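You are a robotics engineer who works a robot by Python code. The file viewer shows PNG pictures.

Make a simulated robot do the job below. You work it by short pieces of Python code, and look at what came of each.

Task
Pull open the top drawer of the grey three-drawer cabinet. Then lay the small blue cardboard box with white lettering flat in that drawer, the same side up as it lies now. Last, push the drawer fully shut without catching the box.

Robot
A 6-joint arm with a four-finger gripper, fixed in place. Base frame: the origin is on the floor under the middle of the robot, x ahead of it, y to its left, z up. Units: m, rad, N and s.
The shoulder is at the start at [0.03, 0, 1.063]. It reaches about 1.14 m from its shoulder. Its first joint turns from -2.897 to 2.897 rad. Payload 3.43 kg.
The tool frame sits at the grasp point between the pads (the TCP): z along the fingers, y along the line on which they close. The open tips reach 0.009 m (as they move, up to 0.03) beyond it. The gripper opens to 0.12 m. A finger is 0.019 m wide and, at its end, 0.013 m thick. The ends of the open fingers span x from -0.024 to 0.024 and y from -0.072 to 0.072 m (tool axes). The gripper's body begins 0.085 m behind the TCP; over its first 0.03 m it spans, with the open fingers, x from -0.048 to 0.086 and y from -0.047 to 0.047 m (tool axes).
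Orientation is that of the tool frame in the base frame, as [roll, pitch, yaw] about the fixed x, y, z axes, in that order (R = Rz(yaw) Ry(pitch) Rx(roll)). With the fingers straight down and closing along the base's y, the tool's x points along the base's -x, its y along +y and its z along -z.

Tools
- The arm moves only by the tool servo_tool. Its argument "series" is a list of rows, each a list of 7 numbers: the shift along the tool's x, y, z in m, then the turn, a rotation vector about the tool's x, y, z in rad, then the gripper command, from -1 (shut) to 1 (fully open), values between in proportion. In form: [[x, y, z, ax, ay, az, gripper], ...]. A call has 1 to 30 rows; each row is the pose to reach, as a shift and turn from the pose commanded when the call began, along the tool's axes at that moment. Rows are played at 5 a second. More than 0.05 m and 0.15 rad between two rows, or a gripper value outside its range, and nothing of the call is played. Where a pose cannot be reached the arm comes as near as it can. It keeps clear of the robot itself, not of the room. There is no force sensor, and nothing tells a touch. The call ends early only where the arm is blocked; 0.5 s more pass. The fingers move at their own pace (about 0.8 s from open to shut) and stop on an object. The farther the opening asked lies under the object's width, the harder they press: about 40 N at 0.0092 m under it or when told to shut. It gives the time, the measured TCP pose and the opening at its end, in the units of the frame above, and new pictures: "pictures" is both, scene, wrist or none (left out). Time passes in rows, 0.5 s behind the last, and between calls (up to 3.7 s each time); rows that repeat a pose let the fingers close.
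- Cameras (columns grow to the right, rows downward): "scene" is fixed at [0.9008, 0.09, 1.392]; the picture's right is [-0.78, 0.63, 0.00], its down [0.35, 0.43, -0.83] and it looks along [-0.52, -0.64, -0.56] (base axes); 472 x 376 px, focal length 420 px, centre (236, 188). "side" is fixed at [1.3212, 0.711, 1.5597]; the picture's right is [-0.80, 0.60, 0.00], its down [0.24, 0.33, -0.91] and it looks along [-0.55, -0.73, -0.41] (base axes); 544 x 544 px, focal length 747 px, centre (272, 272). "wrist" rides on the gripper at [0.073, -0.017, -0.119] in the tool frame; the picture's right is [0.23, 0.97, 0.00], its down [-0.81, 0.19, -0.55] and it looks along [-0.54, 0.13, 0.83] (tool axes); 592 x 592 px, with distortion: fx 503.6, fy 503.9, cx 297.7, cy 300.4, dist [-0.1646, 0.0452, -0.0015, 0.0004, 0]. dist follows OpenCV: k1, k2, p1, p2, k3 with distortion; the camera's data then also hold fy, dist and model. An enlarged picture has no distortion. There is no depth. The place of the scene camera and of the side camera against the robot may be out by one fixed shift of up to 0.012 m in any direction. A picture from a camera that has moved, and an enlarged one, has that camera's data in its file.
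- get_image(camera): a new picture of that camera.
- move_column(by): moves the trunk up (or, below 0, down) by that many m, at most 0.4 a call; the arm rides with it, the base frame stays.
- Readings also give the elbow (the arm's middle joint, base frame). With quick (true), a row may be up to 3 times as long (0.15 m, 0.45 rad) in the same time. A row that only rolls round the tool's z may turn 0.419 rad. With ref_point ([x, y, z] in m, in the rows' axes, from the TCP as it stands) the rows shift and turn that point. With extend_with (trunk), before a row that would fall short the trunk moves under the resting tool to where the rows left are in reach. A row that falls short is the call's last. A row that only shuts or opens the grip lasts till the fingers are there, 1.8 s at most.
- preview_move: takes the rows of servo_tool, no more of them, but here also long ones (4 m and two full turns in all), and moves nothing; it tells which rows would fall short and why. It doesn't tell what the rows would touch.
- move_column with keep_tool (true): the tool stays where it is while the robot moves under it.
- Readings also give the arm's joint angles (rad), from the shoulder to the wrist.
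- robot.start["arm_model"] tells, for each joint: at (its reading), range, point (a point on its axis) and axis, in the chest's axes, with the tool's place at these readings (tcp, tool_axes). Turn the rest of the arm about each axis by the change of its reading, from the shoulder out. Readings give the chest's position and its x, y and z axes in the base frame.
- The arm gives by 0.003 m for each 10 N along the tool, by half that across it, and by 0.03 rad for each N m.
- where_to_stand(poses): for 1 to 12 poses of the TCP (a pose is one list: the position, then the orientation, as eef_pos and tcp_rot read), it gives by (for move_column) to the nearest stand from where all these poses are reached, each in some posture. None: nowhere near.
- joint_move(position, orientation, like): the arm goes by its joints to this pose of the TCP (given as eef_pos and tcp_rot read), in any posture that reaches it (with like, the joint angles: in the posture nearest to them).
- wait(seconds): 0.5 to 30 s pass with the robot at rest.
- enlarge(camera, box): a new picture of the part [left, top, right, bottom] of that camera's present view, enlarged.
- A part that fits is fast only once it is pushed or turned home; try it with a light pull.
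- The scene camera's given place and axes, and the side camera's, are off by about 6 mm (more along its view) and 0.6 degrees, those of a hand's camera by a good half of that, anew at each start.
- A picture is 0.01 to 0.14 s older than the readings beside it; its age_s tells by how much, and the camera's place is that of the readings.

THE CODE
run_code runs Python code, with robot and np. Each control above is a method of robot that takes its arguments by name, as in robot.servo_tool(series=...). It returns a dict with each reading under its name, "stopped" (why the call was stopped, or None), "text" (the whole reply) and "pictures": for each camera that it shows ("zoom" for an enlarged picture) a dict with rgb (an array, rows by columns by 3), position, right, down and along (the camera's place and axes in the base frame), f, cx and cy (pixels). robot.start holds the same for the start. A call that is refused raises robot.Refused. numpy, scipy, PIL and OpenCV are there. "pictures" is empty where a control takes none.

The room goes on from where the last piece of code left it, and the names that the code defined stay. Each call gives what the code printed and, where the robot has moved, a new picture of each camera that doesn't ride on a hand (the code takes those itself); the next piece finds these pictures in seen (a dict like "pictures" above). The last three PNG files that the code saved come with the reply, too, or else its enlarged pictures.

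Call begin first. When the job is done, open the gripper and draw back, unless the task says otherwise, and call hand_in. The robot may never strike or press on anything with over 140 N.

Request:
begin()

```text
The code runs in /workdir/runs/start0.
time: 0.0
eef_pos: [0.1887, -0.4151, 1.0177]
tcp_rot: [3.141, -0.001, -3.141]
finger_gap: 0.1195
joint angles: [1.208, 0.065, 0.0, 2.171, 0.0, 1.571, -1.208]
elbow: [0.0404, -0.0271, 1.4771]
trunk travel left (down, up): [-0.05, 0.49]
chest position: [0.0011, -0.001, 1.0612]
chest axes: [[1.0, 0.0002, -0.0009], [-0.0002, 1.0, 0.0009], [0.0009, -0.0009, 1.0]]
at 0 s; pictures: scene, side
```

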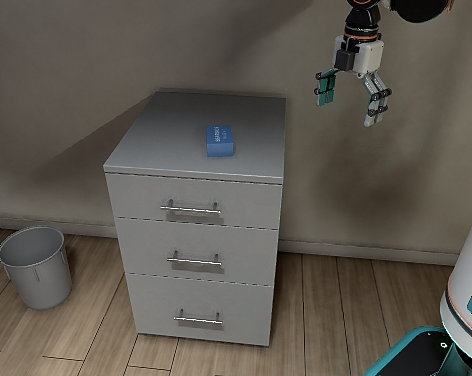

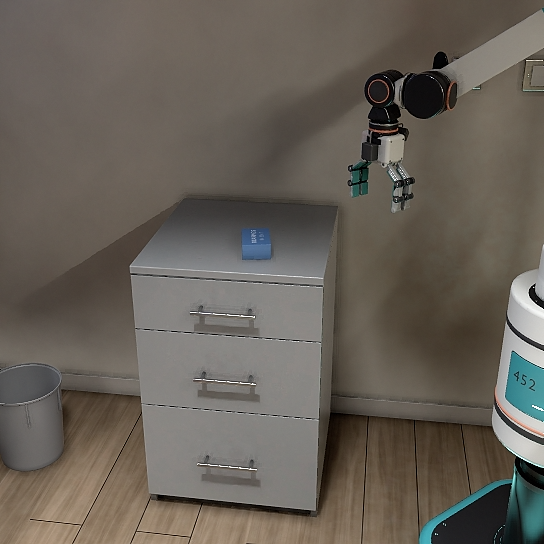

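```python
import json
s=robot.start
for k,v in s.items():
    if k!='pictures': print(k, v)
for c,p in s['pictures'].items():
    print(c,{k:(v if k!='rgb' else v.shape) for k,v in p.items()})
from PIL import Image
r=robot.enlarge(camera='side',box=[110,180,350,420])
Image.fromarray(r['pictures']['zoom']['rgb']).save('a.png')
print({k:(v if k!='rgb' else v.shape) for k,v in r['pictures']['zoom'].items()})
r=robot.enlarge(camera='scene',box=[90,80,300,290])
Image.fromarray(r['pictures']['zoom']['rgb']).save('b.png')
print({k:(v if k!='rgb' else v.shape) for k,v in r['pictures']['zoom'].items()})
r=robot.get_image(camera='wrist')
Image.fromarray(r['pictures']['wrist']['rgb']).save('c.png')
print({k:(v if k!='rgb' else v.shape) for k,v in r['pictures']['wrist'].items()})
```

```text
stopped None
text time: 0.0
eef_pos: [0.1887, -0.4151, 1.0177]
tcp_rot: [3.141, -0.001, -3.141]
finger_gap: 0.1195
joint angles: [1.208, 0.065, 0.0, 2.171, 0.0, 1.571, -1.208]
elbow: [0.0404, -0.0271, 1.4771]
trunk travel left (down, up): [-0.05, 0.49]
chest position: [0.0011, -0.001, 1.0612]
chest axes: [[1.0, 0.0002, -0.0009], [-0.0002, 1.0, 0.0009], [0.0009, -0.0009, 1.0]]
time 0.0
eef_pos [0.1887, -0.4151, 1.0177]
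tcp_rot [3.141, -0.001, -3.141]
finger_gap 0.1195
joint angles [1.208, 0.065, 0.0, 2.171, 0.0, 1.571, -1.208]
elbow [0.0404, -0.0271, 1.4771]
trunk travel left (down, up) [-0.05, 0.49]
chest position [0.0011, -0.001, 1.0612]
chest axes [[1.0, 0.0002, -0.0009], [-0.0002, 1.0, 0.0009], [0.0009, -0.0009, 1.0]]
arm_model {'at': [1.20724, 0.0651, 0.0, 2.17171, 0.0, 1.5708, -1.20742], 'range': [[-2.86234, 2.86234], [-0.90757, 1.46608], [0.0, 0.0], [0.48869, 2.9147], [-2.86234, 2.86234], [-2.00713, 2.00713], [-3.00197, 3.00197]], 'point': [[0.0292, 0.0008, -0.1742], [0.029, 0.001, 0.0008], [0.0318, -0.0065, 0.1253], [0.0383, -0.0239, 0.4159], [0.1511, -0.3201, 0.1992], [0.1867, -0.4136, 0.1993], [0.1867, -0.4136, 0.1343]], 'axis': [[0.0009, -0.0009, -1.0], [0.0, 0.0, 0.0], [0.0, 0.0, 0.0], [0.0, 0.0, 0.0], [0.3557, -0.9346, 0.0012], [0.9346, 0.3556, 0.0005], [0.0009, -0.001, -1.0]], 'slides': [False, False, False, False, False, False, False], 'tcp': [0.1869, -0.4138, -0.0437], 'tool_axes': [[-1.0, -0.0002, -0.0009], [-0.0002, 1.0, -0.001], [0.0009, -0.001, -1.0]]}
scene {'position': array([0.9008, 0.09  , 1.392 ]), 'right': array([-0.7751,  0.6318,  0.    ]), 'down': array([ 0.3539,  0.4342, -0.8284]), 'along': array([-0.5234, -0.6421, -0.5602]), 'f': 419.5, 'cx': 236.0, 'cy': 188.0, 'age_s': 0.093, 'rgb': (376, 472, 3)}
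wrist {'position': array([ 0.1149, -0.4324,  1.1367]), 'right': array([-2.306e-01,  9.730e-01,  3.000e-04]), 'down': array([0.8112, 0.1921, 0.5524]), 'along': array([ 0.5375,  0.1277, -0.8335]), 'f': 503.6, 'cx': 297.7, 'cy': 300.4, 'fy': 503.9, 'dist': array([-0.1646,  0.0452, -0.0015,  0.0004,  0.    ]), 'model': 'radial', 'age_s': 0.082, 'rgb': (592, 592, 3)}
side {'position': array([1.3212, 0.711 , 1.5597]), 'right': array([-0.7991,  0.6012,  0.    ]), 'down': array([ 0.2448,  0.3253, -0.9134]), 'along': array([-0.5491, -0.7299, -0.4071]), 'f': 747.3, 'cx': 272.0, 'cy': 272.0, 'age_s': 0.073, 'rgb': (544, 544, 3)}
{'position': array([1.3212, 0.711 , 1.5597]), 'right': array([-0.7991,  0.6012,  0.    ]), 'down': array([ 0.2448,  0.3253, -0.9134]), 'along': array([-0.5491, -0.7299, -0.4071]), 'f': 1693.9, 'cx': 367.2, 'cy': 208.5, 'age_s': 0.073, 'rgb': (544, 544, 3)}
{'position': array([0.9008, 0.09  , 1.392 ]), 'right': array([-0.7751,  0.6318,  0.    ]), 'down': array([ 0.3539,  0.4342, -0.8284]), 'along': array([-0.5234, -0.6421, -0.5602]), 'f': 751.0, 'cx': 309.4, 'cy': 193.4, 'age_s': 0.093, 'rgb': (376, 472, 3)}
{'position': array([ 0.1149, -0.4324,  1.1367]), 'right': array([-2.306e-01,  9.730e-01,  3.000e-04]), 'down': array([0.8112, 0.1921, 0.5524]), 'along': array([ 0.5375,  0.1277, -0.8335]), 'f': 503.6, 'cx': 297.7, 'cy': 300.4, 'fy': 503.9, 'dist': array([-0.1646,  0.0452, -0.0015,  0.0004,  0.    ]), 'model': 'radial', 'age_s': 0.082, 'rgb': (592, 592, 3)}
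at 0 s; pictures: a.png, b.png, c.png
```

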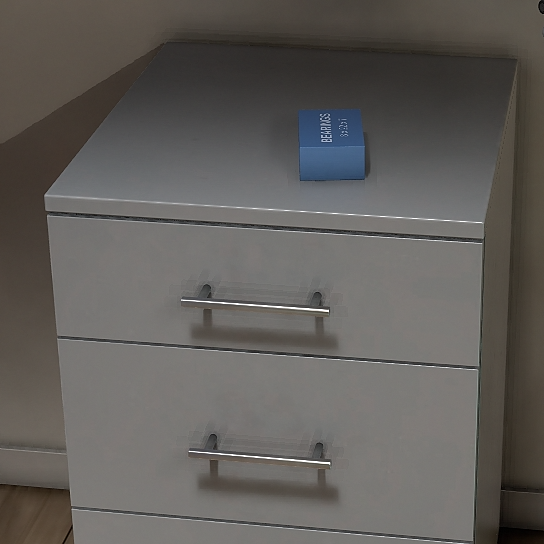

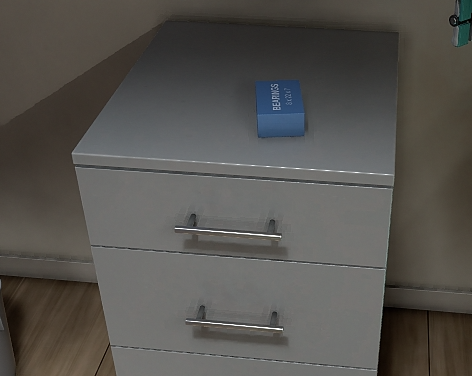

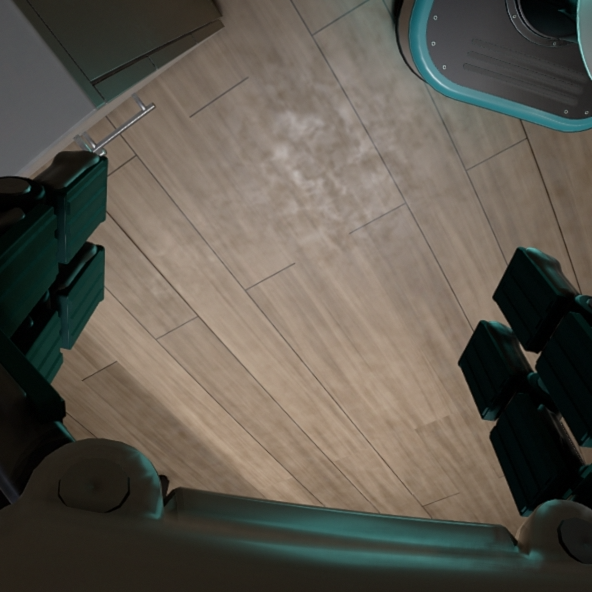

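```python
import cv2
from scipy.spatial.transform import Rotation as Rot
np.set_printoptions(precision=4,suppress=True)
def ray(p,u,v):
    if 'dist' in p and p.get('dist') is not None:
        K=np.array([[p['f'],0,p['cx']],[0,p.get('fy',p['f']),p['cy']],[0,0,1]])
        x,y=cv2.undistortPoints(np.array([[[u,v]]],float),K,np.array(p['dist']))[0,0]
    else:
        x=(u-p['cx'])/p['f']; y=(v-p['cy'])/p.get('fy',p['f'])
    d=np.array(p['along'])+x*np.array(p['right'])+y*np.array(p['down'])
    return np.array(p['position']),d/np.linalg.norm(d)
def proj(p,X):
    X=np.array(X,float)-np.array(p['position'])
    c=np.array([X@p['right'],X@p['down'],X@p['along']])
    if p.get('dist') is not None:
        K=np.array([[p['f'],0,p['cx']],[0,p.get('fy',p['f']),p['cy']],[0,0,1]])
        return cv2.projectPoints(c.reshape(1,3),np.zeros(3),np.zeros(3),K,np.array(p['dist']))[0][0,0]
    return np.array([p['cx']+p['f']*c[0]/c[2],p['cy']+p.get('fy',p['f'])*c[1]/c[2]])
def tri(*obs):
    A=np.zeros((3,3));b=np.zeros(3);rs=[]
    for p,u,v in obs:
        o,d=ray(p,u,v);M=np.eye(3)-np.outer(d,d);A+=M;b+=M@o;rs.append((o,d))
    X=np.linalg.solve(A,b)
    return X,[round(float(np.linalg.norm(np.cross(X-o,d))),4) for o,d in rs]
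def onz(p,u,v,z):
    o,d=ray(p,u,v);return o+d*(z-o[2])/d[2]
zs=robot.enlarge(camera='side',box=[110,180,350,420])['pictures']['zoom']
zc=robot.enlarge(camera='scene',box=[90,80,300,290])['pictures']['zoom']
pts={'topFL':((45,196),(73,153)),'topFR':((485,222),(394,175)),'topBR':((517,60),(398,33)),'topBL':((165,42),(166,21)),
'hL':((182,300),(175,229)),'hR':((329,311),(281,237)),'boxFL':((300,147),(257,114)),'boxFR':((364,146),(304,112)),'boxBL':((299,110),(256,81)),'boxBR':((360,109),(299,80)),
'd1L':((57,337),(90,246)),'d1R':((478,368),(386,268))}
for k,(a,b) in pts.items(): print(k,*tri((zs,*a),(zc,*b)))
S=s['pictures']
print(onz(S['side'],317,516,0),onz(S['scene'],268,347,0),onz(S['side'],151,500,0))
```

```text
topFL [ 0.5496 -0.9268  0.7853] [0.0001, 0.0001]
topFR [ 0.2125 -0.5533  0.7949] [0.0025, 0.0025]
topBR [-0.1903 -0.9525  0.7876] [0.0012, 0.0012]
topBL [ 0.1368 -1.3542  0.773 ] [0.0008, 0.0008]
hL [ 0.4733 -0.7617  0.6963] [0.0009, 0.0009]
hR [ 0.3564 -0.6441  0.6944] [0.0015, 0.0015]
boxFL [ 0.3047 -0.7694  0.8368] [0.001, 0.001]
boxFR [ 0.2411 -0.7319  0.8346] [0.0006, 0.0006]
boxBL [ 0.2391 -0.8643  0.8384] [0.0002, 0.0002]
boxBR [ 0.1831 -0.8173  0.841 ] [0.0007, 0.0007]
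d1L [ 0.5562 -0.9149  0.6107] [0.0012, 0.0012]
d1R [ 0.2083 -0.5608  0.6094] [0.0013, 0.0013]
[ 0.1773 -0.5881  0.    ] [ 0.1868 -0.5936 -0.    ] [ 0.5365 -0.9447  0.    ]
at 0 s; pictures: 005_zoom.png, 006_zoom.png
```

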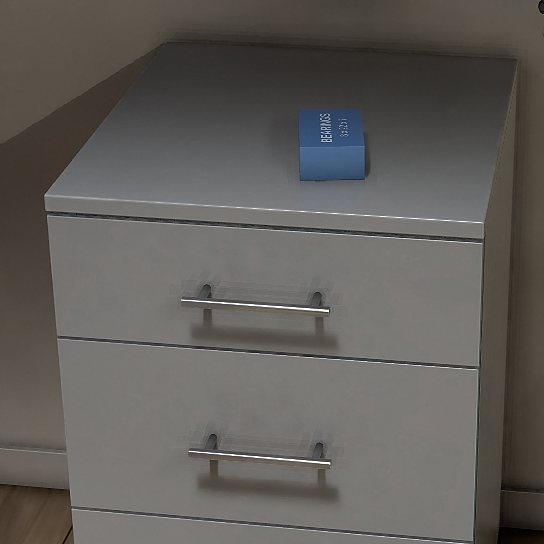

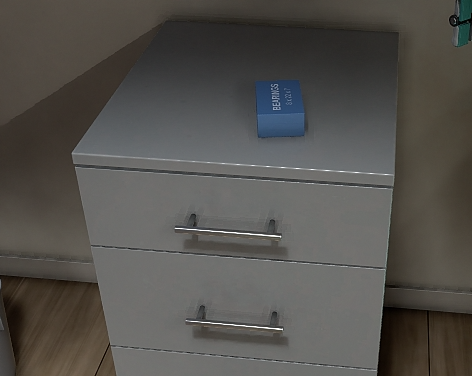

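```python
last=dict(s)
def pose(r=None):
    r=r or last
    return np.array(r['eef_pos']),Rot.from_euler('xyz',r['tcp_rot']).as_matrix()
CP,CR=pose(); G=1.0
def show(r):
    print('t',r['time'],'pos',r['eef_pos'],'rot',r['tcp_rot'],'gap',r['finger_gap'],'q',r['joint angles'],'stopped',r['stopped'])
def rows_to(P,R,g,step=0.03,rstep=0.1,P0=None,R0=None):
    P0=CP if P0 is None else P0; R0=CR if R0 is None else R0
    d=R0.T@(np.array(P)-P0); rv=Rot.from_matrix(R0.T@R).as_rotvec()
    n=max(1,int(np.ceil(max(np.linalg.norm(d)/step,np.linalg.norm(rv)/rstep))))
    return [list(map(float,[*(d*i/n),*(rv*i/n),g])) for i in range(1,n+1)]
def go(P=None,R=None,g=None,step=0.03,rstep=0.1,hold=0,pics=None,**kw):
    global CP,CR,G,last
    P=CP.copy() if P is None else np.array(P,float); R=CR.copy() if R is None else R; g=G if g is None else g
    while True:
        rows=rows_to(P,R,g,step,rstep); rows+= [rows[-1]]*hold
        part=rows[:30]; final=len(rows)<=30
        a=dict(series=part,**kw)
        if pics and final: a['pictures']=pics
        r=robot.servo_tool(**a); last=r; G=g
        CP=CP+CR@np.array(part[-1][:3]); CR=CR@Rot.from_rotvec(part[-1][3:6]).as_matrix()
        if r['stopped']:
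            print('STOPPED',r['text']); CP,CR=pose(r); break
        if final: break
    show(r)
    p,Rm=pose(r); print('  err',p-CP,Rot.from_matrix(CR.T@Rm).as_rotvec())
    return r
def sync():
    global CP,CR
    CP,CR=pose()
def save(p,name): Image.fromarray(p['rgb']).save(name)
def wrist(name=None):
    p=robot.get_image(camera='wrist')['pictures']['wrist']
    if name: save(p,name)
    return p
def zoom(cam,box,name=None):
    p=robot.enlarge(camera=cam,box=[int(b) for b in box])['pictures']['zoom']
    if name: save(p,name)
    return p
ims=[]
for g in [1,-0.4,-1]:
    go(g=g,hold=3)
    z=zoom('side',[335,130,435,230]); ims.append(z['rgb'].copy())
    for e in [0,0.01,0.02,0.03]:
        u,v=proj(z,CP+CR[:,2]*e); cv2.circle(ims[-1],(int(u),int(v)),2,(255,0,0),-1)
Image.fromarray(np.hstack(ims)).save('a.png')
w=wrist('b.png')
```

```text
t 1.6 pos [0.1876, -0.415, 1.0172] rot [3.14, -0.001, -3.141] gap 0.1195 q [1.208, 0.059, 0.0, 2.168, 0.0, 1.573, -1.208] stopped None
  err [-0.0011  0.0001 -0.0005] [-0.001 -0.    -0.   ]
t 3.2 pos [0.1874, -0.4153, 1.019] rot [3.14, 0.0, -3.141] gap 0.0362 q [1.21, 0.059, 0.0, 2.168, 0.0, 1.571, -1.21] stopped None
  err [-0.0013 -0.0002  0.0013] [-0.001 -0.001 -0.   ]
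t 4.7 pos [0.1876, -0.4157, 1.0187] rot [3.14, -0.001, -3.141] gap 0.0 q [1.21, 0.061, 0.0, 2.168, 0.0, 1.573, -1.21] stopped None
  err [-0.0011 -0.0006  0.001 ] [-0.001 -0.    -0.   ]
at 5 s; pictures: scene, side, a.png, b.png
```

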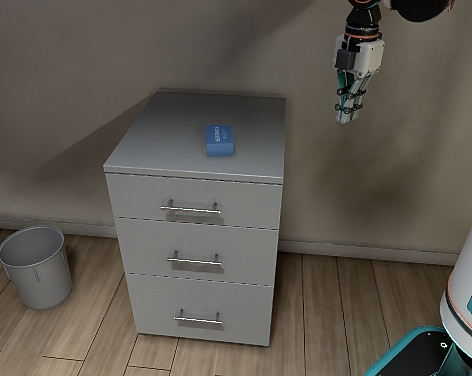

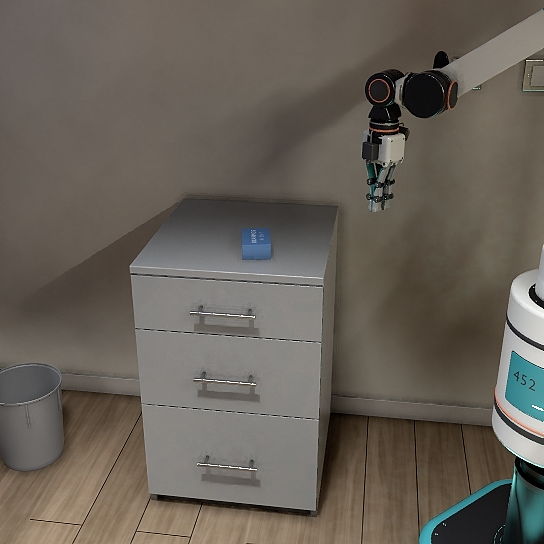

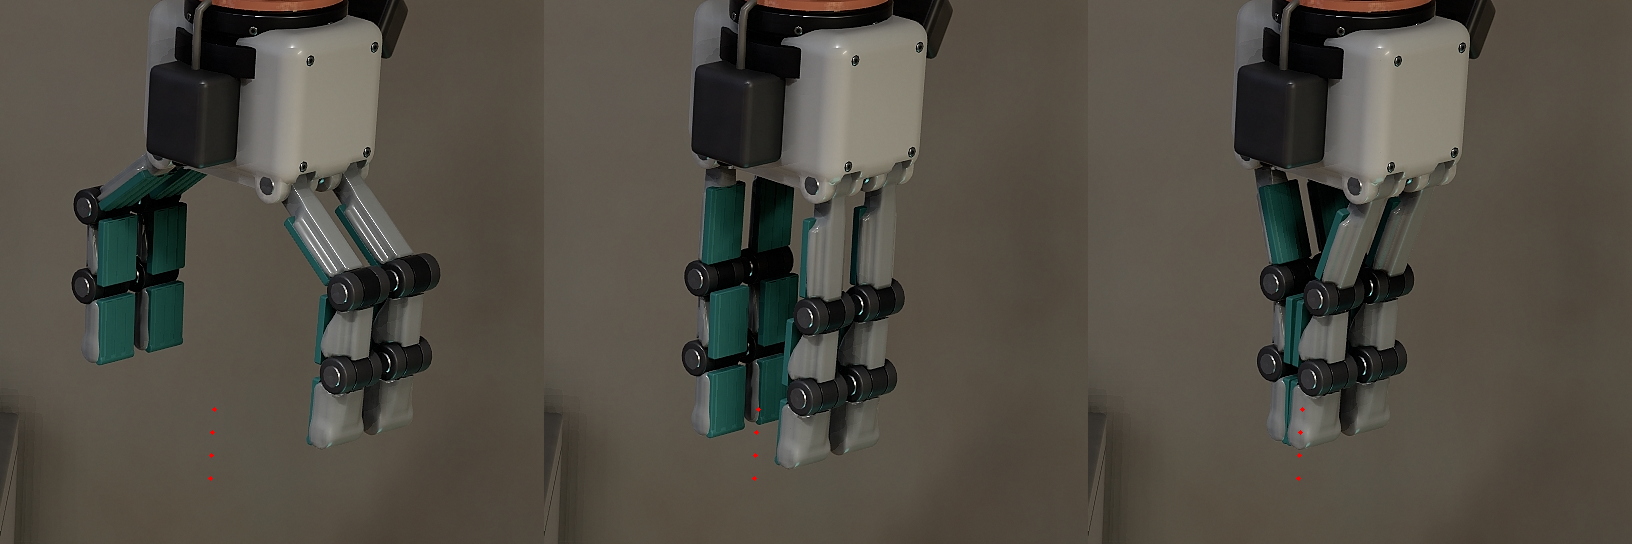

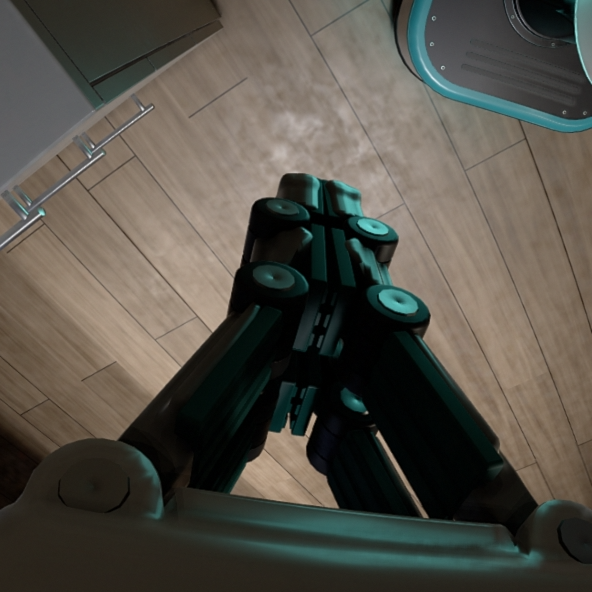

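```python
def Rdown(yaw):
    c,s_=np.cos(yaw),np.sin(yaw)
    x=np.array([c,s_,0]);z=np.array([0,0,-1.]);return np.column_stack([x,np.cross(z,x),z])
go(g=1,hold=2)
n=np.array([np.cos(np.radians(43)),np.sin(np.radians(43)),0]); t=np.array([n[1],-n[0],0]); ez=np.array([0,0,1.])
go([0.33,-0.68,1.02],Rdown(np.radians(110)),step=0.03,rstep=0.12)
go([0.33,-0.70,1.0],Rdown(np.radians(43)),rstep=0.12,hold=1)
w1=wrist('a.png')
go([0.50,-0.60,0.95],Rdown(np.radians(43)),hold=1)
w2=wrist('b.png')
```

```text
t 6.2 pos [0.1882, -0.4141, 1.0174] rot [3.141, 0.002, -3.141] gap 0.1201 q [1.21, 0.059, 0.0, 2.169, 0.002, 1.569, -1.21] stopped None
  err [-0.0005  0.001  -0.0003] [-0.    -0.003 -0.   ]
t 8.9 pos [0.3308, -0.6794, 1.0219] rot [-3.141, -0.008, 1.915] gap 0.1201 q [1.155, 0.716, 0.0, 1.862, 0.002, 1.576, 0.072] stopped None
  err [0.0008 0.0006 0.0019] [0.0006 0.008  0.0049]
t 11.3 pos [0.3299, -0.699, 1.0007] rot [-3.138, 0.002, 0.746] gap 0.1201 q [1.168, 0.773, 0.0, 1.873, -0.002, 1.569, 1.229] stopped None
  err [-0.0001  0.001   0.0007] [ 0.0036 -0.002   0.0045]
t 13.2 pos [0.4988, -0.6005, 0.9513] rot [-3.14, 0.005, 0.75] gap 0.1201 q [0.908, 0.82, 0.0, 1.974, -0.003, 1.569, 1.484] stopped None
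  err [-0.0012 -0.0005  0.0013] [ 0.0016 -0.005   0.0005]
at 13 s; pictures: scene, side, a.png, b.png
```

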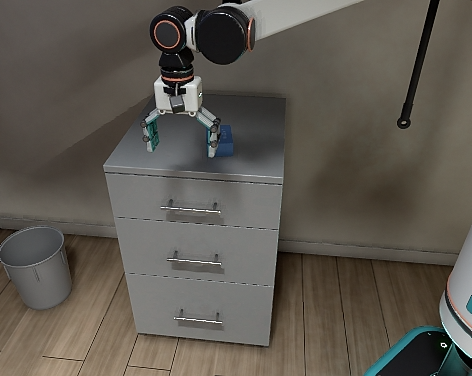

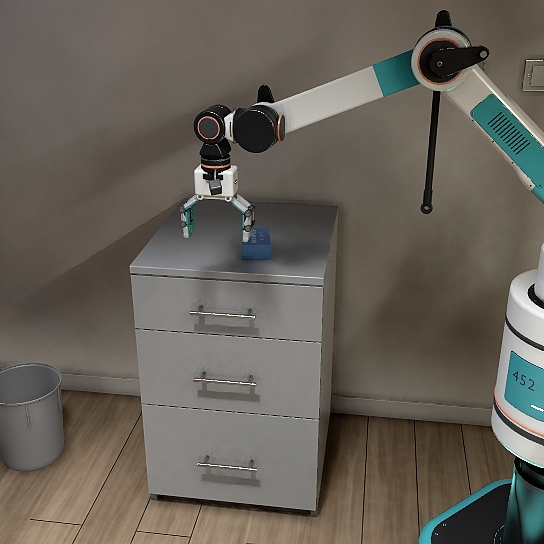

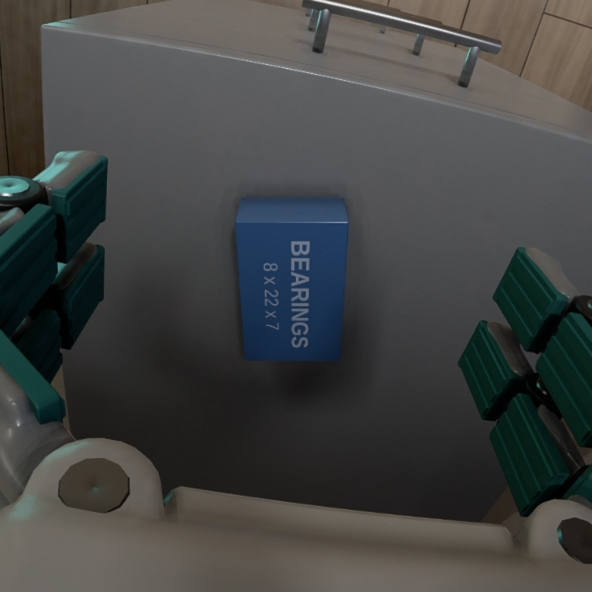

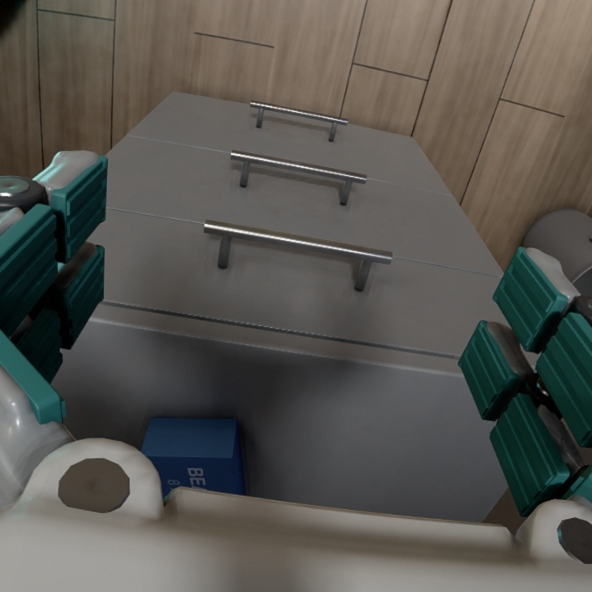

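```python
h2=zoom('wrist',[180,160,420,400],'a.png')
go([0.36,-0.68,0.93],hold=2)
w3=wrist('c.png')
h3=zoom('wrist',[0,0,592,592],'b.png')
print(tri((w1,304,3),(w2,205,227)),tri((w1,500,47),(w2,391,259)))
print(tri((w1,317,50),(w2,222,266)),tri((w1,463,84),(w2,359,289)))
print(tri((w1,237,222),(w2,141,456)),tri((w1,348,222),(w2,241,456)))
print(tri((w1,241,198),(w2,151,418)),tri((w1,344,198),(w2,237,419)))
```

```text
t 14.9 pos [0.3605, -0.6802, 0.9291] rot [-3.14, 0.003, 0.75] gap 0.1201 q [1.121, 0.831, 0.0, 2.026, -0.002, 1.569, 1.271] stopped None
  err [ 0.0005 -0.0002 -0.0009] [ 0.0016 -0.003   0.0005]
(array([ 0.367 , -0.6506,  0.6676]), [0.0004, 0.0004]) (array([ 0.4884, -0.7677,  0.6709]), [0.0001, 0.0001])
(array([ 0.3562, -0.6878,  0.6714]), [0.0007, 0.0007]) (array([ 0.4477, -0.7795,  0.6702]), [0.0004, 0.0004])
(array([ 0.259 , -0.7326,  0.815 ]), [0.001, 0.001]) (array([ 0.3202, -0.7797,  0.8069]), [0.0036, 0.0036])
(array([ 0.2581, -0.7317,  0.7738]), [0.0011, 0.0011]) (array([ 0.3203, -0.7737,  0.7729]), [0.0005, 0.0005])
at 15 s; pictures: scene, side, a.png, c.png, b.png
```

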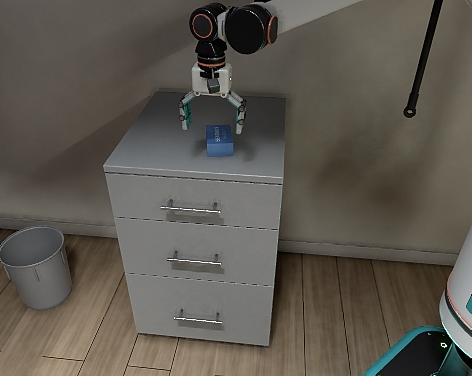

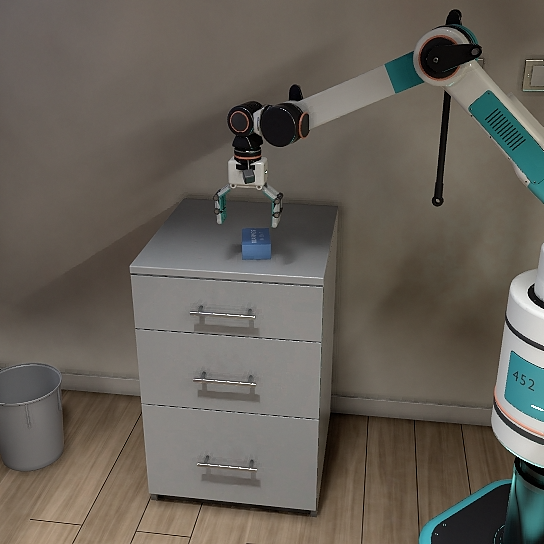

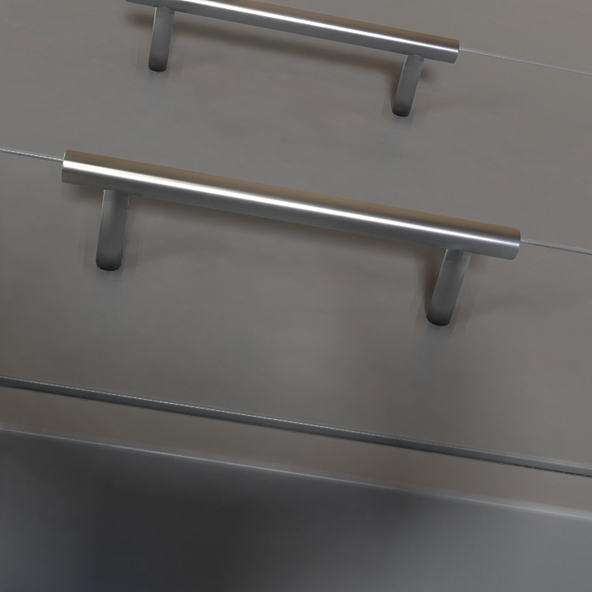

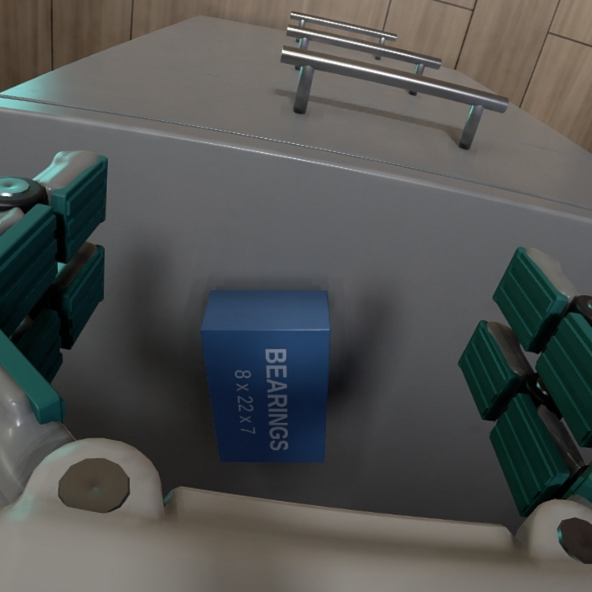

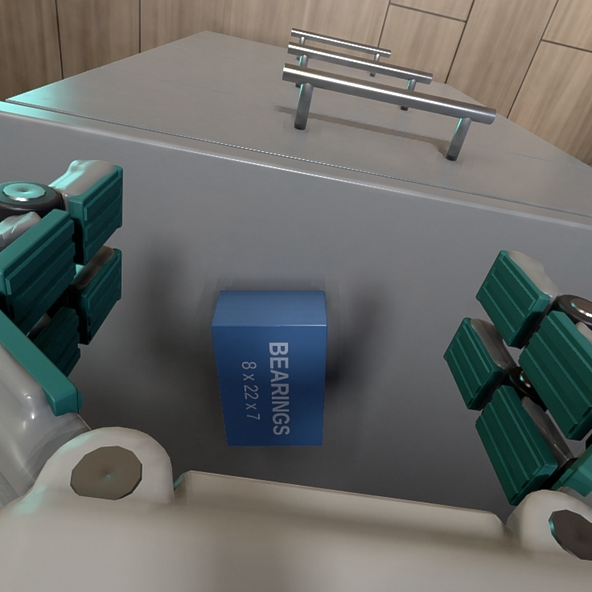

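```python
print(tri((w1,304,3),(h2,64,166),(w3,282,55)),tri((w1,500,47),(h2,519,243),(w3,506,105)))
print(tri((w1,317,49),(h2,108,262),(w3,300,109)),tri((w1,463,83),(h2,438,317),(w3,465,145)))
for nm,a,b in [('FR',(237,222),(201,331)),('FL',(348,222),(330,330)),('BR',(245,360),(220,462)),('BL',(340,361),(325,462)),('bFR',(241,198),(210,291)),('bFL',(344,198),(327,291))]:
    print(nm,tri((w1,*a),(w3,*b)), onz(w1,*a,0.812), onz(w3,*b,0.812))
ang=np.radians(45.5)
n=np.array([np.cos(ang),np.sin(ang),0]); t=np.array([n[1],-n[0],0])
H=np.array([0.4277,-0.7092,0.670])
def Rh(a):
    z=-n*np.cos(a)-ez*np.sin(a); x=-t; return np.column_stack([x,np.cross(z,x),z])
def rel(P,R,g=0):
    return list(map(float,[*(CR.T@(P-CP)),*Rot.from_matrix(CR.T@R).as_rotvec(),g]))
Rg=Rh(np.radians(30))
print(robot.preview_move(series=[rel(H+n*0.15+ez*0.22,Rdown(np.radians(135.5))),rel(H-Rg[:,2]*0.12,Rg),rel(H-Rg[:,2]*0.015,Rg),rel(H-Rg[:,2]*0.015+n*0.15,Rg),rel(H-Rg[:,2]*0.015+n*0.25,Rg),rel(H-Rg[:,2]*0.015+n*0.30,Rg),rel(H-Rg[:,2]*0.07+n*0.30,Rg)])['text'])
```

```text
(array([ 0.3666, -0.6504,  0.6659]), [0.0008, 0.0004, 0.0005]) (array([ 0.4892, -0.7691,  0.6673]), [0.0004, 0.0001, 0.0005])
(array([ 0.3565, -0.6879,  0.6709]), [0.0012, 0.0008, 0.0008]) (array([ 0.448 , -0.779 ,  0.6703]), [0.0007, 0.0002, 0.0008])
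FR (array([ 0.2634, -0.7281,  0.8278]), [0.0004, 0.0004]) [ 0.2574 -0.7327  0.812 ] [ 0.2538 -0.7363  0.812 ]
FL (array([ 0.3216, -0.7697,  0.8233]), [0.0007, 0.0007]) [ 0.3191 -0.7742  0.812 ] [ 0.3181 -0.7778  0.812 ]
BR (array([ 0.1973, -0.8246,  0.8251]), [0.0014, 0.0014]) [ 0.1886 -0.8318  0.812 ] [ 0.1862 -0.8379  0.812 ]
BL (array([ 0.2558, -0.8696,  0.8205]), [0.0014, 0.0014]) [ 0.2515 -0.8752  0.812 ] [ 0.2514 -0.8801  0.812 ]
bFR (array([ 0.2614, -0.7283,  0.7846]), [0.0006, 0.0006]) [ 0.27   -0.7205  0.812 ] [ 0.2762 -0.7174  0.812 ]
bFL (array([ 0.322 , -0.7696,  0.7833]), [0.0005, 0.0005]) [ 0.3258 -0.7581  0.812 ] [ 0.3309 -0.7536  0.812 ]
would fall short: row 3, 4, 5, 6, 7 (row 3: joint 2 at its end (1 is at the shoulder); short by 0.047 m and 0.0 rad; no clear posture reaches the last pose from here; it does with the tool turned by [0.07, -0.192, 0.157] rad about the base axes; with extend_with the robot looks for a place from which the rows are in reach)
at 15 s; pictures: scene, side
```

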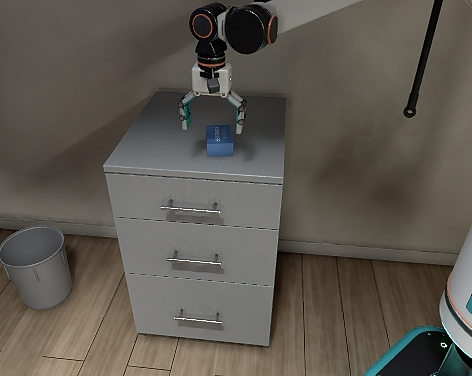

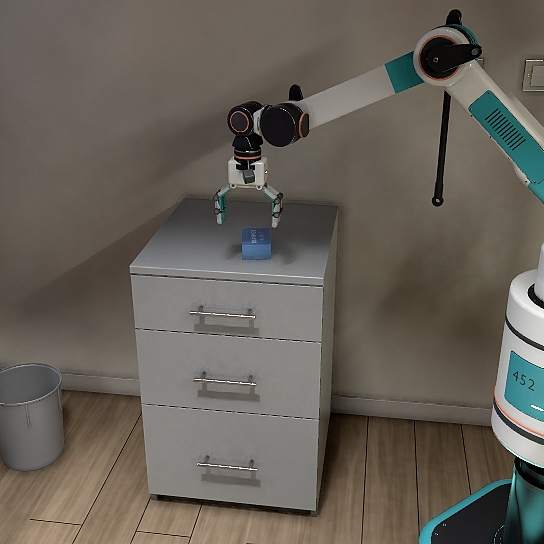

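```python
go(H+n*0.12+ez*0.30,Rdown(np.radians(135.5)),rstep=0.12)
r=robot.move_column(by=-0.05); last=r; print(r['text']); sync()
for a in [30,35,40,45]:
    Rg=Rh(np.radians(a))
    print(a,robot.preview_move(series=[rel(H-Rg[:,2]*0.12,Rg),rel(H-Rg[:,2]*0.015,Rg),rel(H-Rg[:,2]*0.015+n*0.15,Rg),rel(H-Rg[:,2]*0.015+n*0.25,Rg),rel(H-Rg[:,2]*0.015+n*0.30,Rg),rel(H-Rg[:,2]*0.07+n*0.30,Rg)])['text'])
```

```text
t 18.0 pos [0.5111, -0.6224, 0.9696] rot [-3.14, 0.002, 2.366] gap 0.1201 q [0.913, 0.869, 0.0, 1.874, -0.002, 1.566, -0.136] stopped None
  err [-0.0007  0.0012 -0.0004] [ 0.0016 -0.002  -0.0011]
time: 19.2
eef_pos: [0.5118, -0.622, 0.921]
tcp_rot: [3.141, 0.0, 2.363]
finger_gap: 0.1201
joint angles: [0.913, 0.869, 0.0, 1.876, -0.002, 1.567, -0.134]
elbow: [0.2252, -0.2486, 1.2854]
trunk travel left (down, up): [0.0, 0.54]
chest position: [0.0029, -0.0027, 1.0137]
chest axes: [[1.0, 0.0, -0.0026], [0.0, 1.0, 0.0024], [0.0026, -0.0024, 1.0]]
30 would fall short: row 4, 5, 6 (row 4: joint 2 at its end (1 is at the shoulder); short by 0.057 m and 0.0 rad; no clear posture reaches the last pose from here; it does with the tool turned by [0.07, -0.192, 0.157] rad about the base axes; with extend_with the robot looks for a place from which the rows are in reach)
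35 would fall short: row 5, 6 (row 5: joint 2 at its end (1 is at the shoulder); short by 0.043 m and 0.0 rad; no clear posture reaches the last pose from here; it does with the tool turned by [0.052, -0.209, 0.157] rad about the base axes; with extend_with the robot looks for a place from which the rows are in reach)
40 every row is in reach
45 every row is in reach
at 19 s; pictures: scene, side
```

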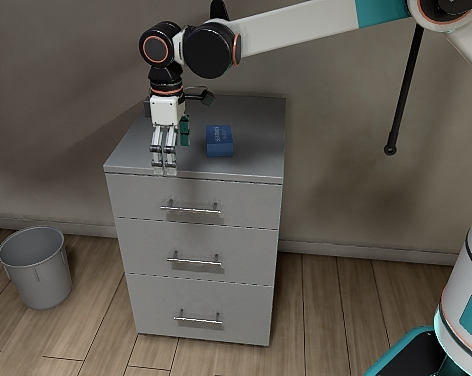

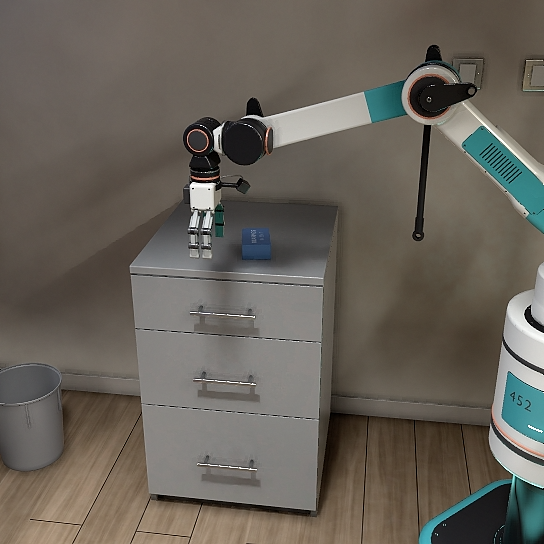

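```python
Rg=Rh(np.radians(40))
go(H+n*0.16+ez*0.18,Rg,rstep=0.1)
go(H-Rg[:,2]*0.10,Rg,hold=2)
w4=wrist('a.png')
go(H-Rg[:,2]*0.06,Rg,g=-0.2,hold=3)
w5=wrist('b.png')
for w in (w4,w5): print(proj(w,[0.3666,-0.6504,0.668]),proj(w,[0.4892,-0.7691,0.669]),proj(w,H))
```

```text
t 21.4 pos [0.5425, -0.5967, 0.8493] rot [-2.267, 0.002, 2.366] gap 0.1201 q [0.625, 1.068, 0.0, 2.138, -0.869, 1.682, 0.099] stopped None
  err [ 0.0027 -0.0016 -0.0007] [ 0.0019 -0.0021  0.0008]
t 22.9 pos [0.4843, -0.6563, 0.7311] rot [-2.267, 0.001, 2.366] gap 0.1201 q [0.731, 1.246, 0.0, 2.3, -0.873, 1.602, 0.031] stopped None
  err [ 0.0029 -0.0017 -0.0032] [ 0.0019 -0.0015  0.0001]
t 24.1 pos [0.4621, -0.6793, 0.7067] rot [-2.267, -0.003, 2.367] gap 0.0482 q [0.771, 1.295, 0.0, 2.321, -0.874, 1.574, 0.002] stopped None
  err [ 0.0022 -0.0029 -0.0019] [ 0.0019  0.0003 -0.0036]
[347.1982 -38.929 ] [260.1484 319.8734] [294.4068 167.1838]
[360.7073 -46.9516] [254.1681 368.6861] [294.4194 199.3283]
at 24 s; pictures: scene, side, a.png, b.png
```

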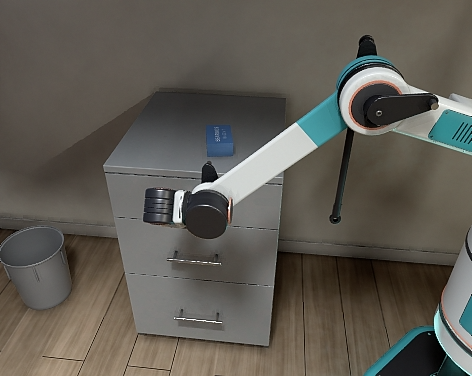

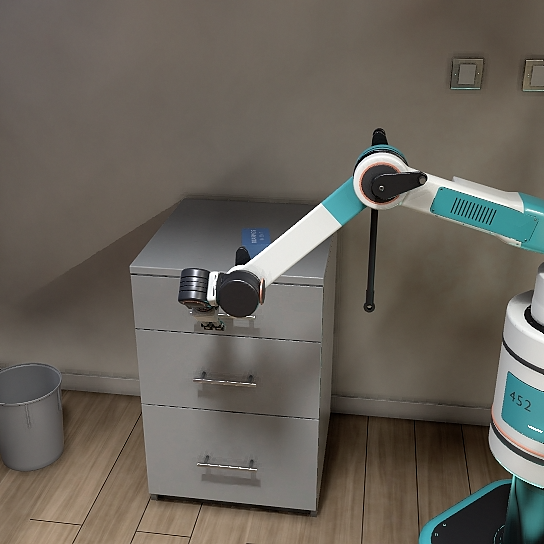

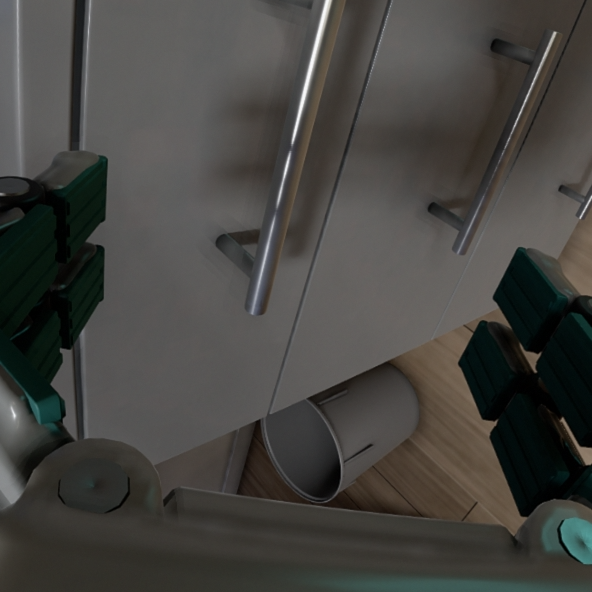

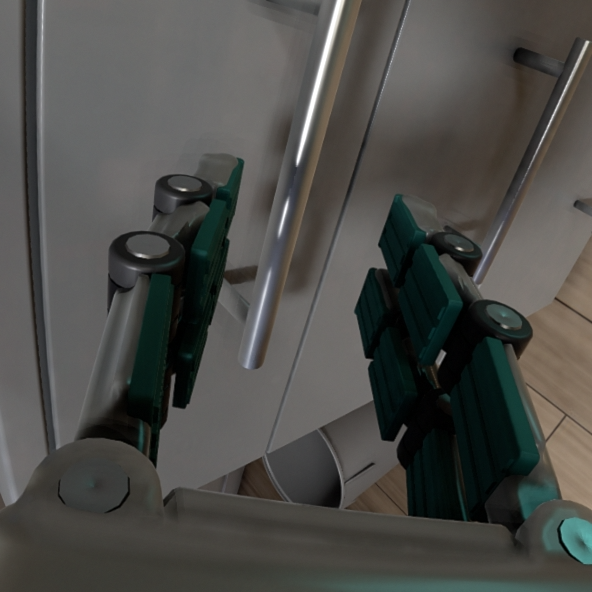

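```python
print(tri((w1,500,47),(h2,519,243),(w3,506,105),(w4,255,311),(w5,250,363)))
print(tri((h2,438,317),(w3,465,145),(w4,223,243)))
def tool(X):
    p,Rm=pose(); return Rm.T@(np.array(X)-p)
print(tool(H))
go(H-Rg[:,2]*0.035,Rg,g=-0.5,step=0.01,hold=2)
w6=wrist('a.png'); print(tool(H),proj(w6,H))
```

```text
(array([ 0.4871, -0.7674,  0.6716]), [0.0012, 0.0027, 0.0009, 0.0032, 0.0012])
(array([ 0.4466, -0.7779,  0.6728]), [0.0021, 0.0014, 0.0031])
[ 0.0036 -0.001   0.0584]
t 25.7 pos [0.448, -0.6922, 0.6918] rot [-2.268, 0.001, 2.367] gap 0.0304 q [0.796, 1.321, 0.0, 2.335, -0.873, 1.552, -0.01] stopped None
  err [ 0.0015 -0.0021 -0.0007] [ 0.0009 -0.0022 -0.0006]
[ 0.0026 -0.0002  0.0342] [300.3188 227.8891]
at 26 s; pictures: scene, side, a.png
```

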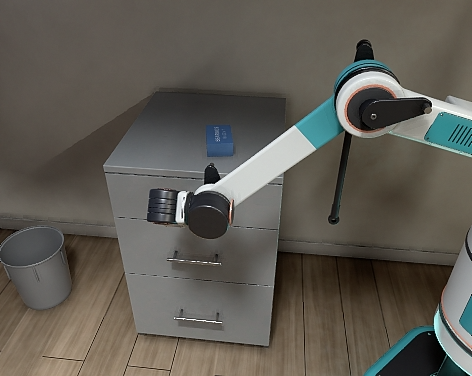

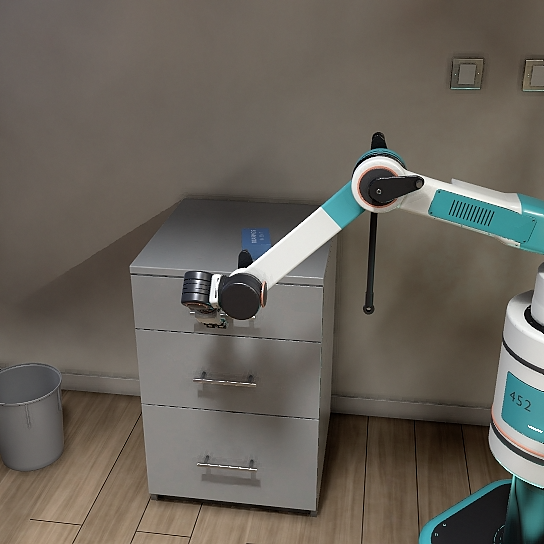

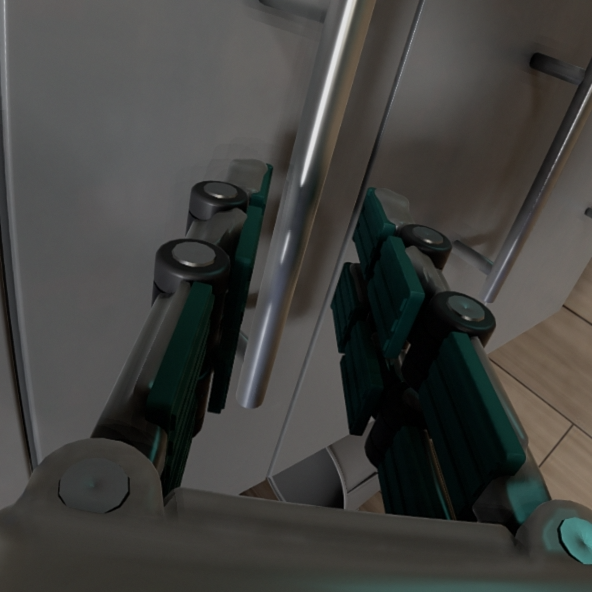

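```python
p,Rm=pose()
for y in (-0.015,0,0.015): print(proj(w6,p+Rm@np.array([0.024,y,0.029])),proj(w6,p+Rm@np.array([-0.024,y,0.029])))
go(CP-Rg[:,1]*0.003+Rg[:,2]*0.018,Rg,step=0.006,hold=2)
w7=wrist('a.png'); print(tool(H),proj(w7,H))
```

```text
[269.3582 162.9103] [241.76   292.8235]
[317.3105 173.7534] [283.4325 301.0276]
[364.0816 184.7085] [324.3221 309.0587]
t 27.0 pos [0.4381, -0.7032, 0.6819] rot [-2.268, 0.001, 2.367] gap 0.0304 q [0.815, 1.339, 0.0, 2.342, -0.873, 1.538, -0.023] stopped None
  err [ 0.0026 -0.0019 -0.0013] [ 0.0009 -0.0022 -0.0006]
[0.0032 0.0017 0.0165] [307.0776 256.4535]
at 27 s; pictures: scene, side, a.png
```

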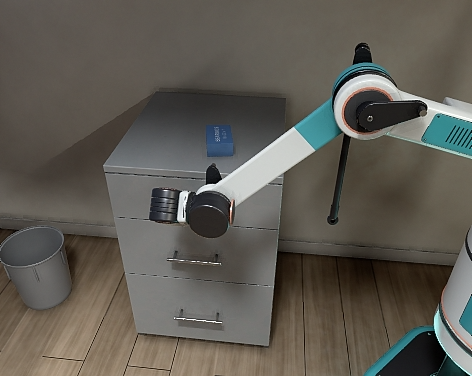

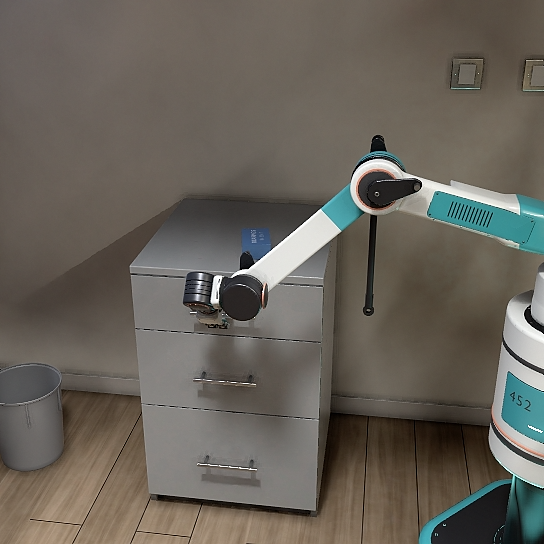

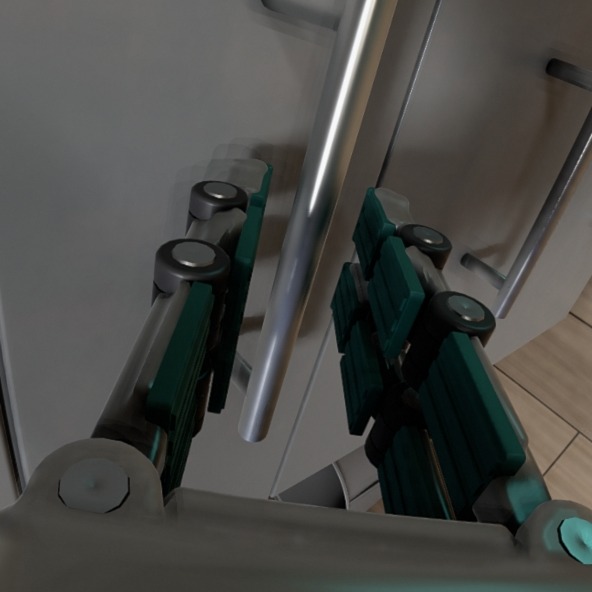

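```python
go(g=-0.8,hold=1)
go(g=-1,hold=3)
w8=wrist('a.png')
P_grasp=CP.copy(); p_grasp,_=pose()
go(CP+n*0.03,step=0.005,hold=1)
w9=wrist('b.png')
```

```text
t 28.0 pos [0.4372, -0.7028, 0.6825] rot [-2.266, 0.0, 2.365] gap 0.0126 q [0.815, 1.34, 0.0, 2.34, -0.876, 1.539, -0.021] stopped None
  err [ 0.0017 -0.0015 -0.0007] [ 0.0029 -0.0001 -0.0001]
t 29.4 pos [0.4369, -0.7032, 0.6829] rot [-2.262, 0.003, 2.362] gap 0.011 q [0.815, 1.34, 0.0, 2.34, -0.88, 1.539, -0.017] stopped None
  err [ 0.0014 -0.0019 -0.0003] [0.0069 0.0003 0.0042]
t 31.1 pos [0.4567, -0.6841, 0.6826] rot [-2.261, 0.004, 2.362] gap 0.011 q [0.777, 1.34, 0.0, 2.342, -0.881, 1.569, 0.007] stopped None
  err [ 0.0002 -0.0042 -0.0006] [ 0.0079 -0.0003  0.0049]
at 31 s; pictures: scene, side, a.png, b.png
```

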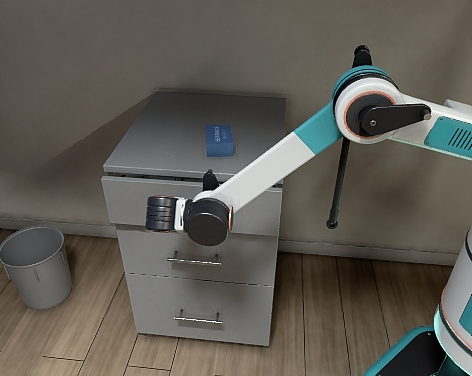

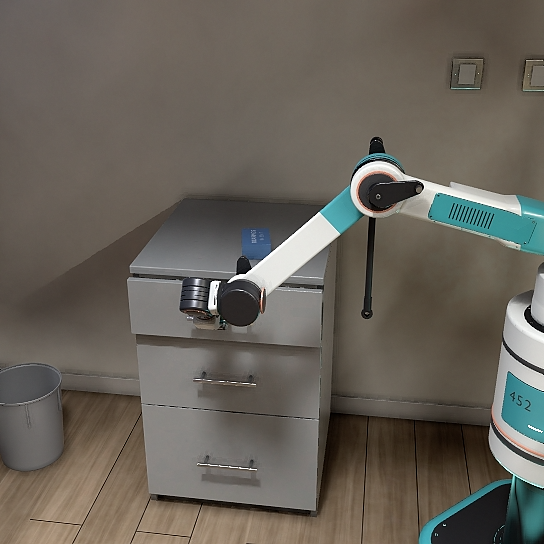

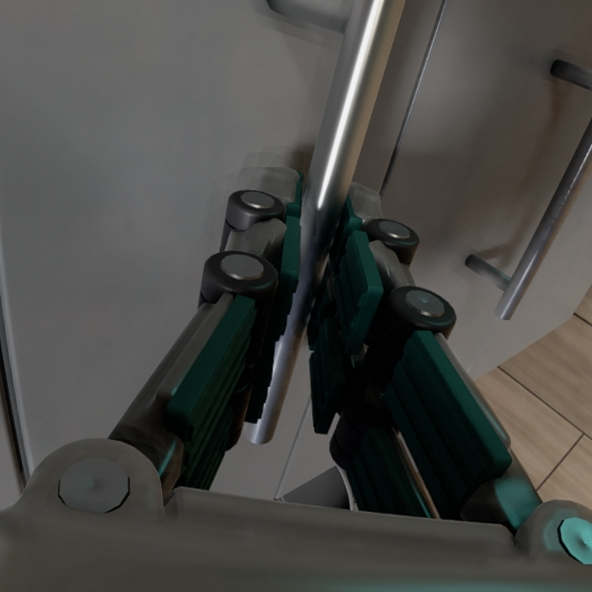

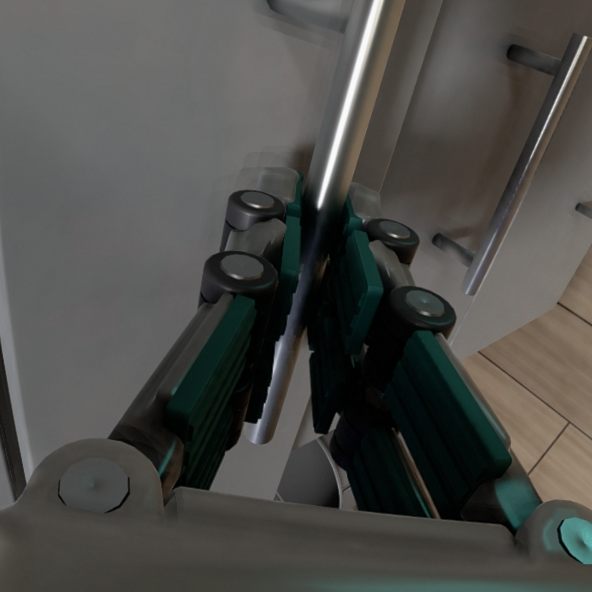

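```python
def rep():
    p,_=pose(); d=p-p_grasp; e=p-CP
    print('   open',round(d@n,4),'side',round(d@t,4),'dz',round(d[2],4),'err n,t',round(e@n,4),round(e@t,4),'dir',np.degrees(np.arctan2(d[1],d[0])).round(2)); return e@n
for i in range(4):
    r=go(CP+n*0.04,step=0.008,hold=0)
    if rep()<-0.008 or r['stopped']: break
w9=wrist('b.png')
```

```text
t 32.7 pos [0.4863, -0.6553, 0.6835] rot [-2.262, 0.005, 2.364] gap 0.011 q [0.728, 1.34, 0.0, 2.339, -0.88, 1.606, 0.04] stopped None
  err [ 0.0018 -0.0039  0.0003] [ 0.0069 -0.0025  0.0044]
   open 0.0688 side 0.0017 dz 0.0006 err n,t -0.0016 0.004 dir 44.12
t 34.2 pos [0.5124, -0.6265, 0.6836] rot [-2.262, 0.003, 2.362] gap 0.011 q [0.677, 1.347, 0.0, 2.33, -0.878, 1.644, 0.072] stopped None
  err [-0.0002 -0.0037  0.0004] [0.0069 0.0003 0.0042]
   open 0.1076 side 0.0001 dz 0.0007 err n,t -0.0027 0.0024 dir 45.45
t 35.9 pos [0.5429, -0.5978, 0.6838] rot [-2.259, 0.005, 2.361] gap 0.011 q [0.623, 1.36, 0.0, 2.311, -0.874, 1.686, 0.106] stopped None
  err [ 0.0023 -0.0035  0.0006] [ 0.0099 -0.0002  0.0064]
   open 0.1495 side 0.0017 dz 0.0009 err n,t -0.0009 0.0041 dir 44.84
t 37.5 pos [0.5703, -0.5698, 0.6831] rot [-2.259, 0.004, 2.359] gap 0.011 q [0.576, 1.381, 0.0, 2.285, -0.871, 1.724, 0.136] stopped None
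  err [ 0.0017 -0.004  -0.0001] [0.0099 0.002  0.0069]
   open 0.1886 side 0.0016 dz 0.0002 err n,t -0.0017 0.004 dir 45.0
at 38 s; pictures: scene, side, b.png
```

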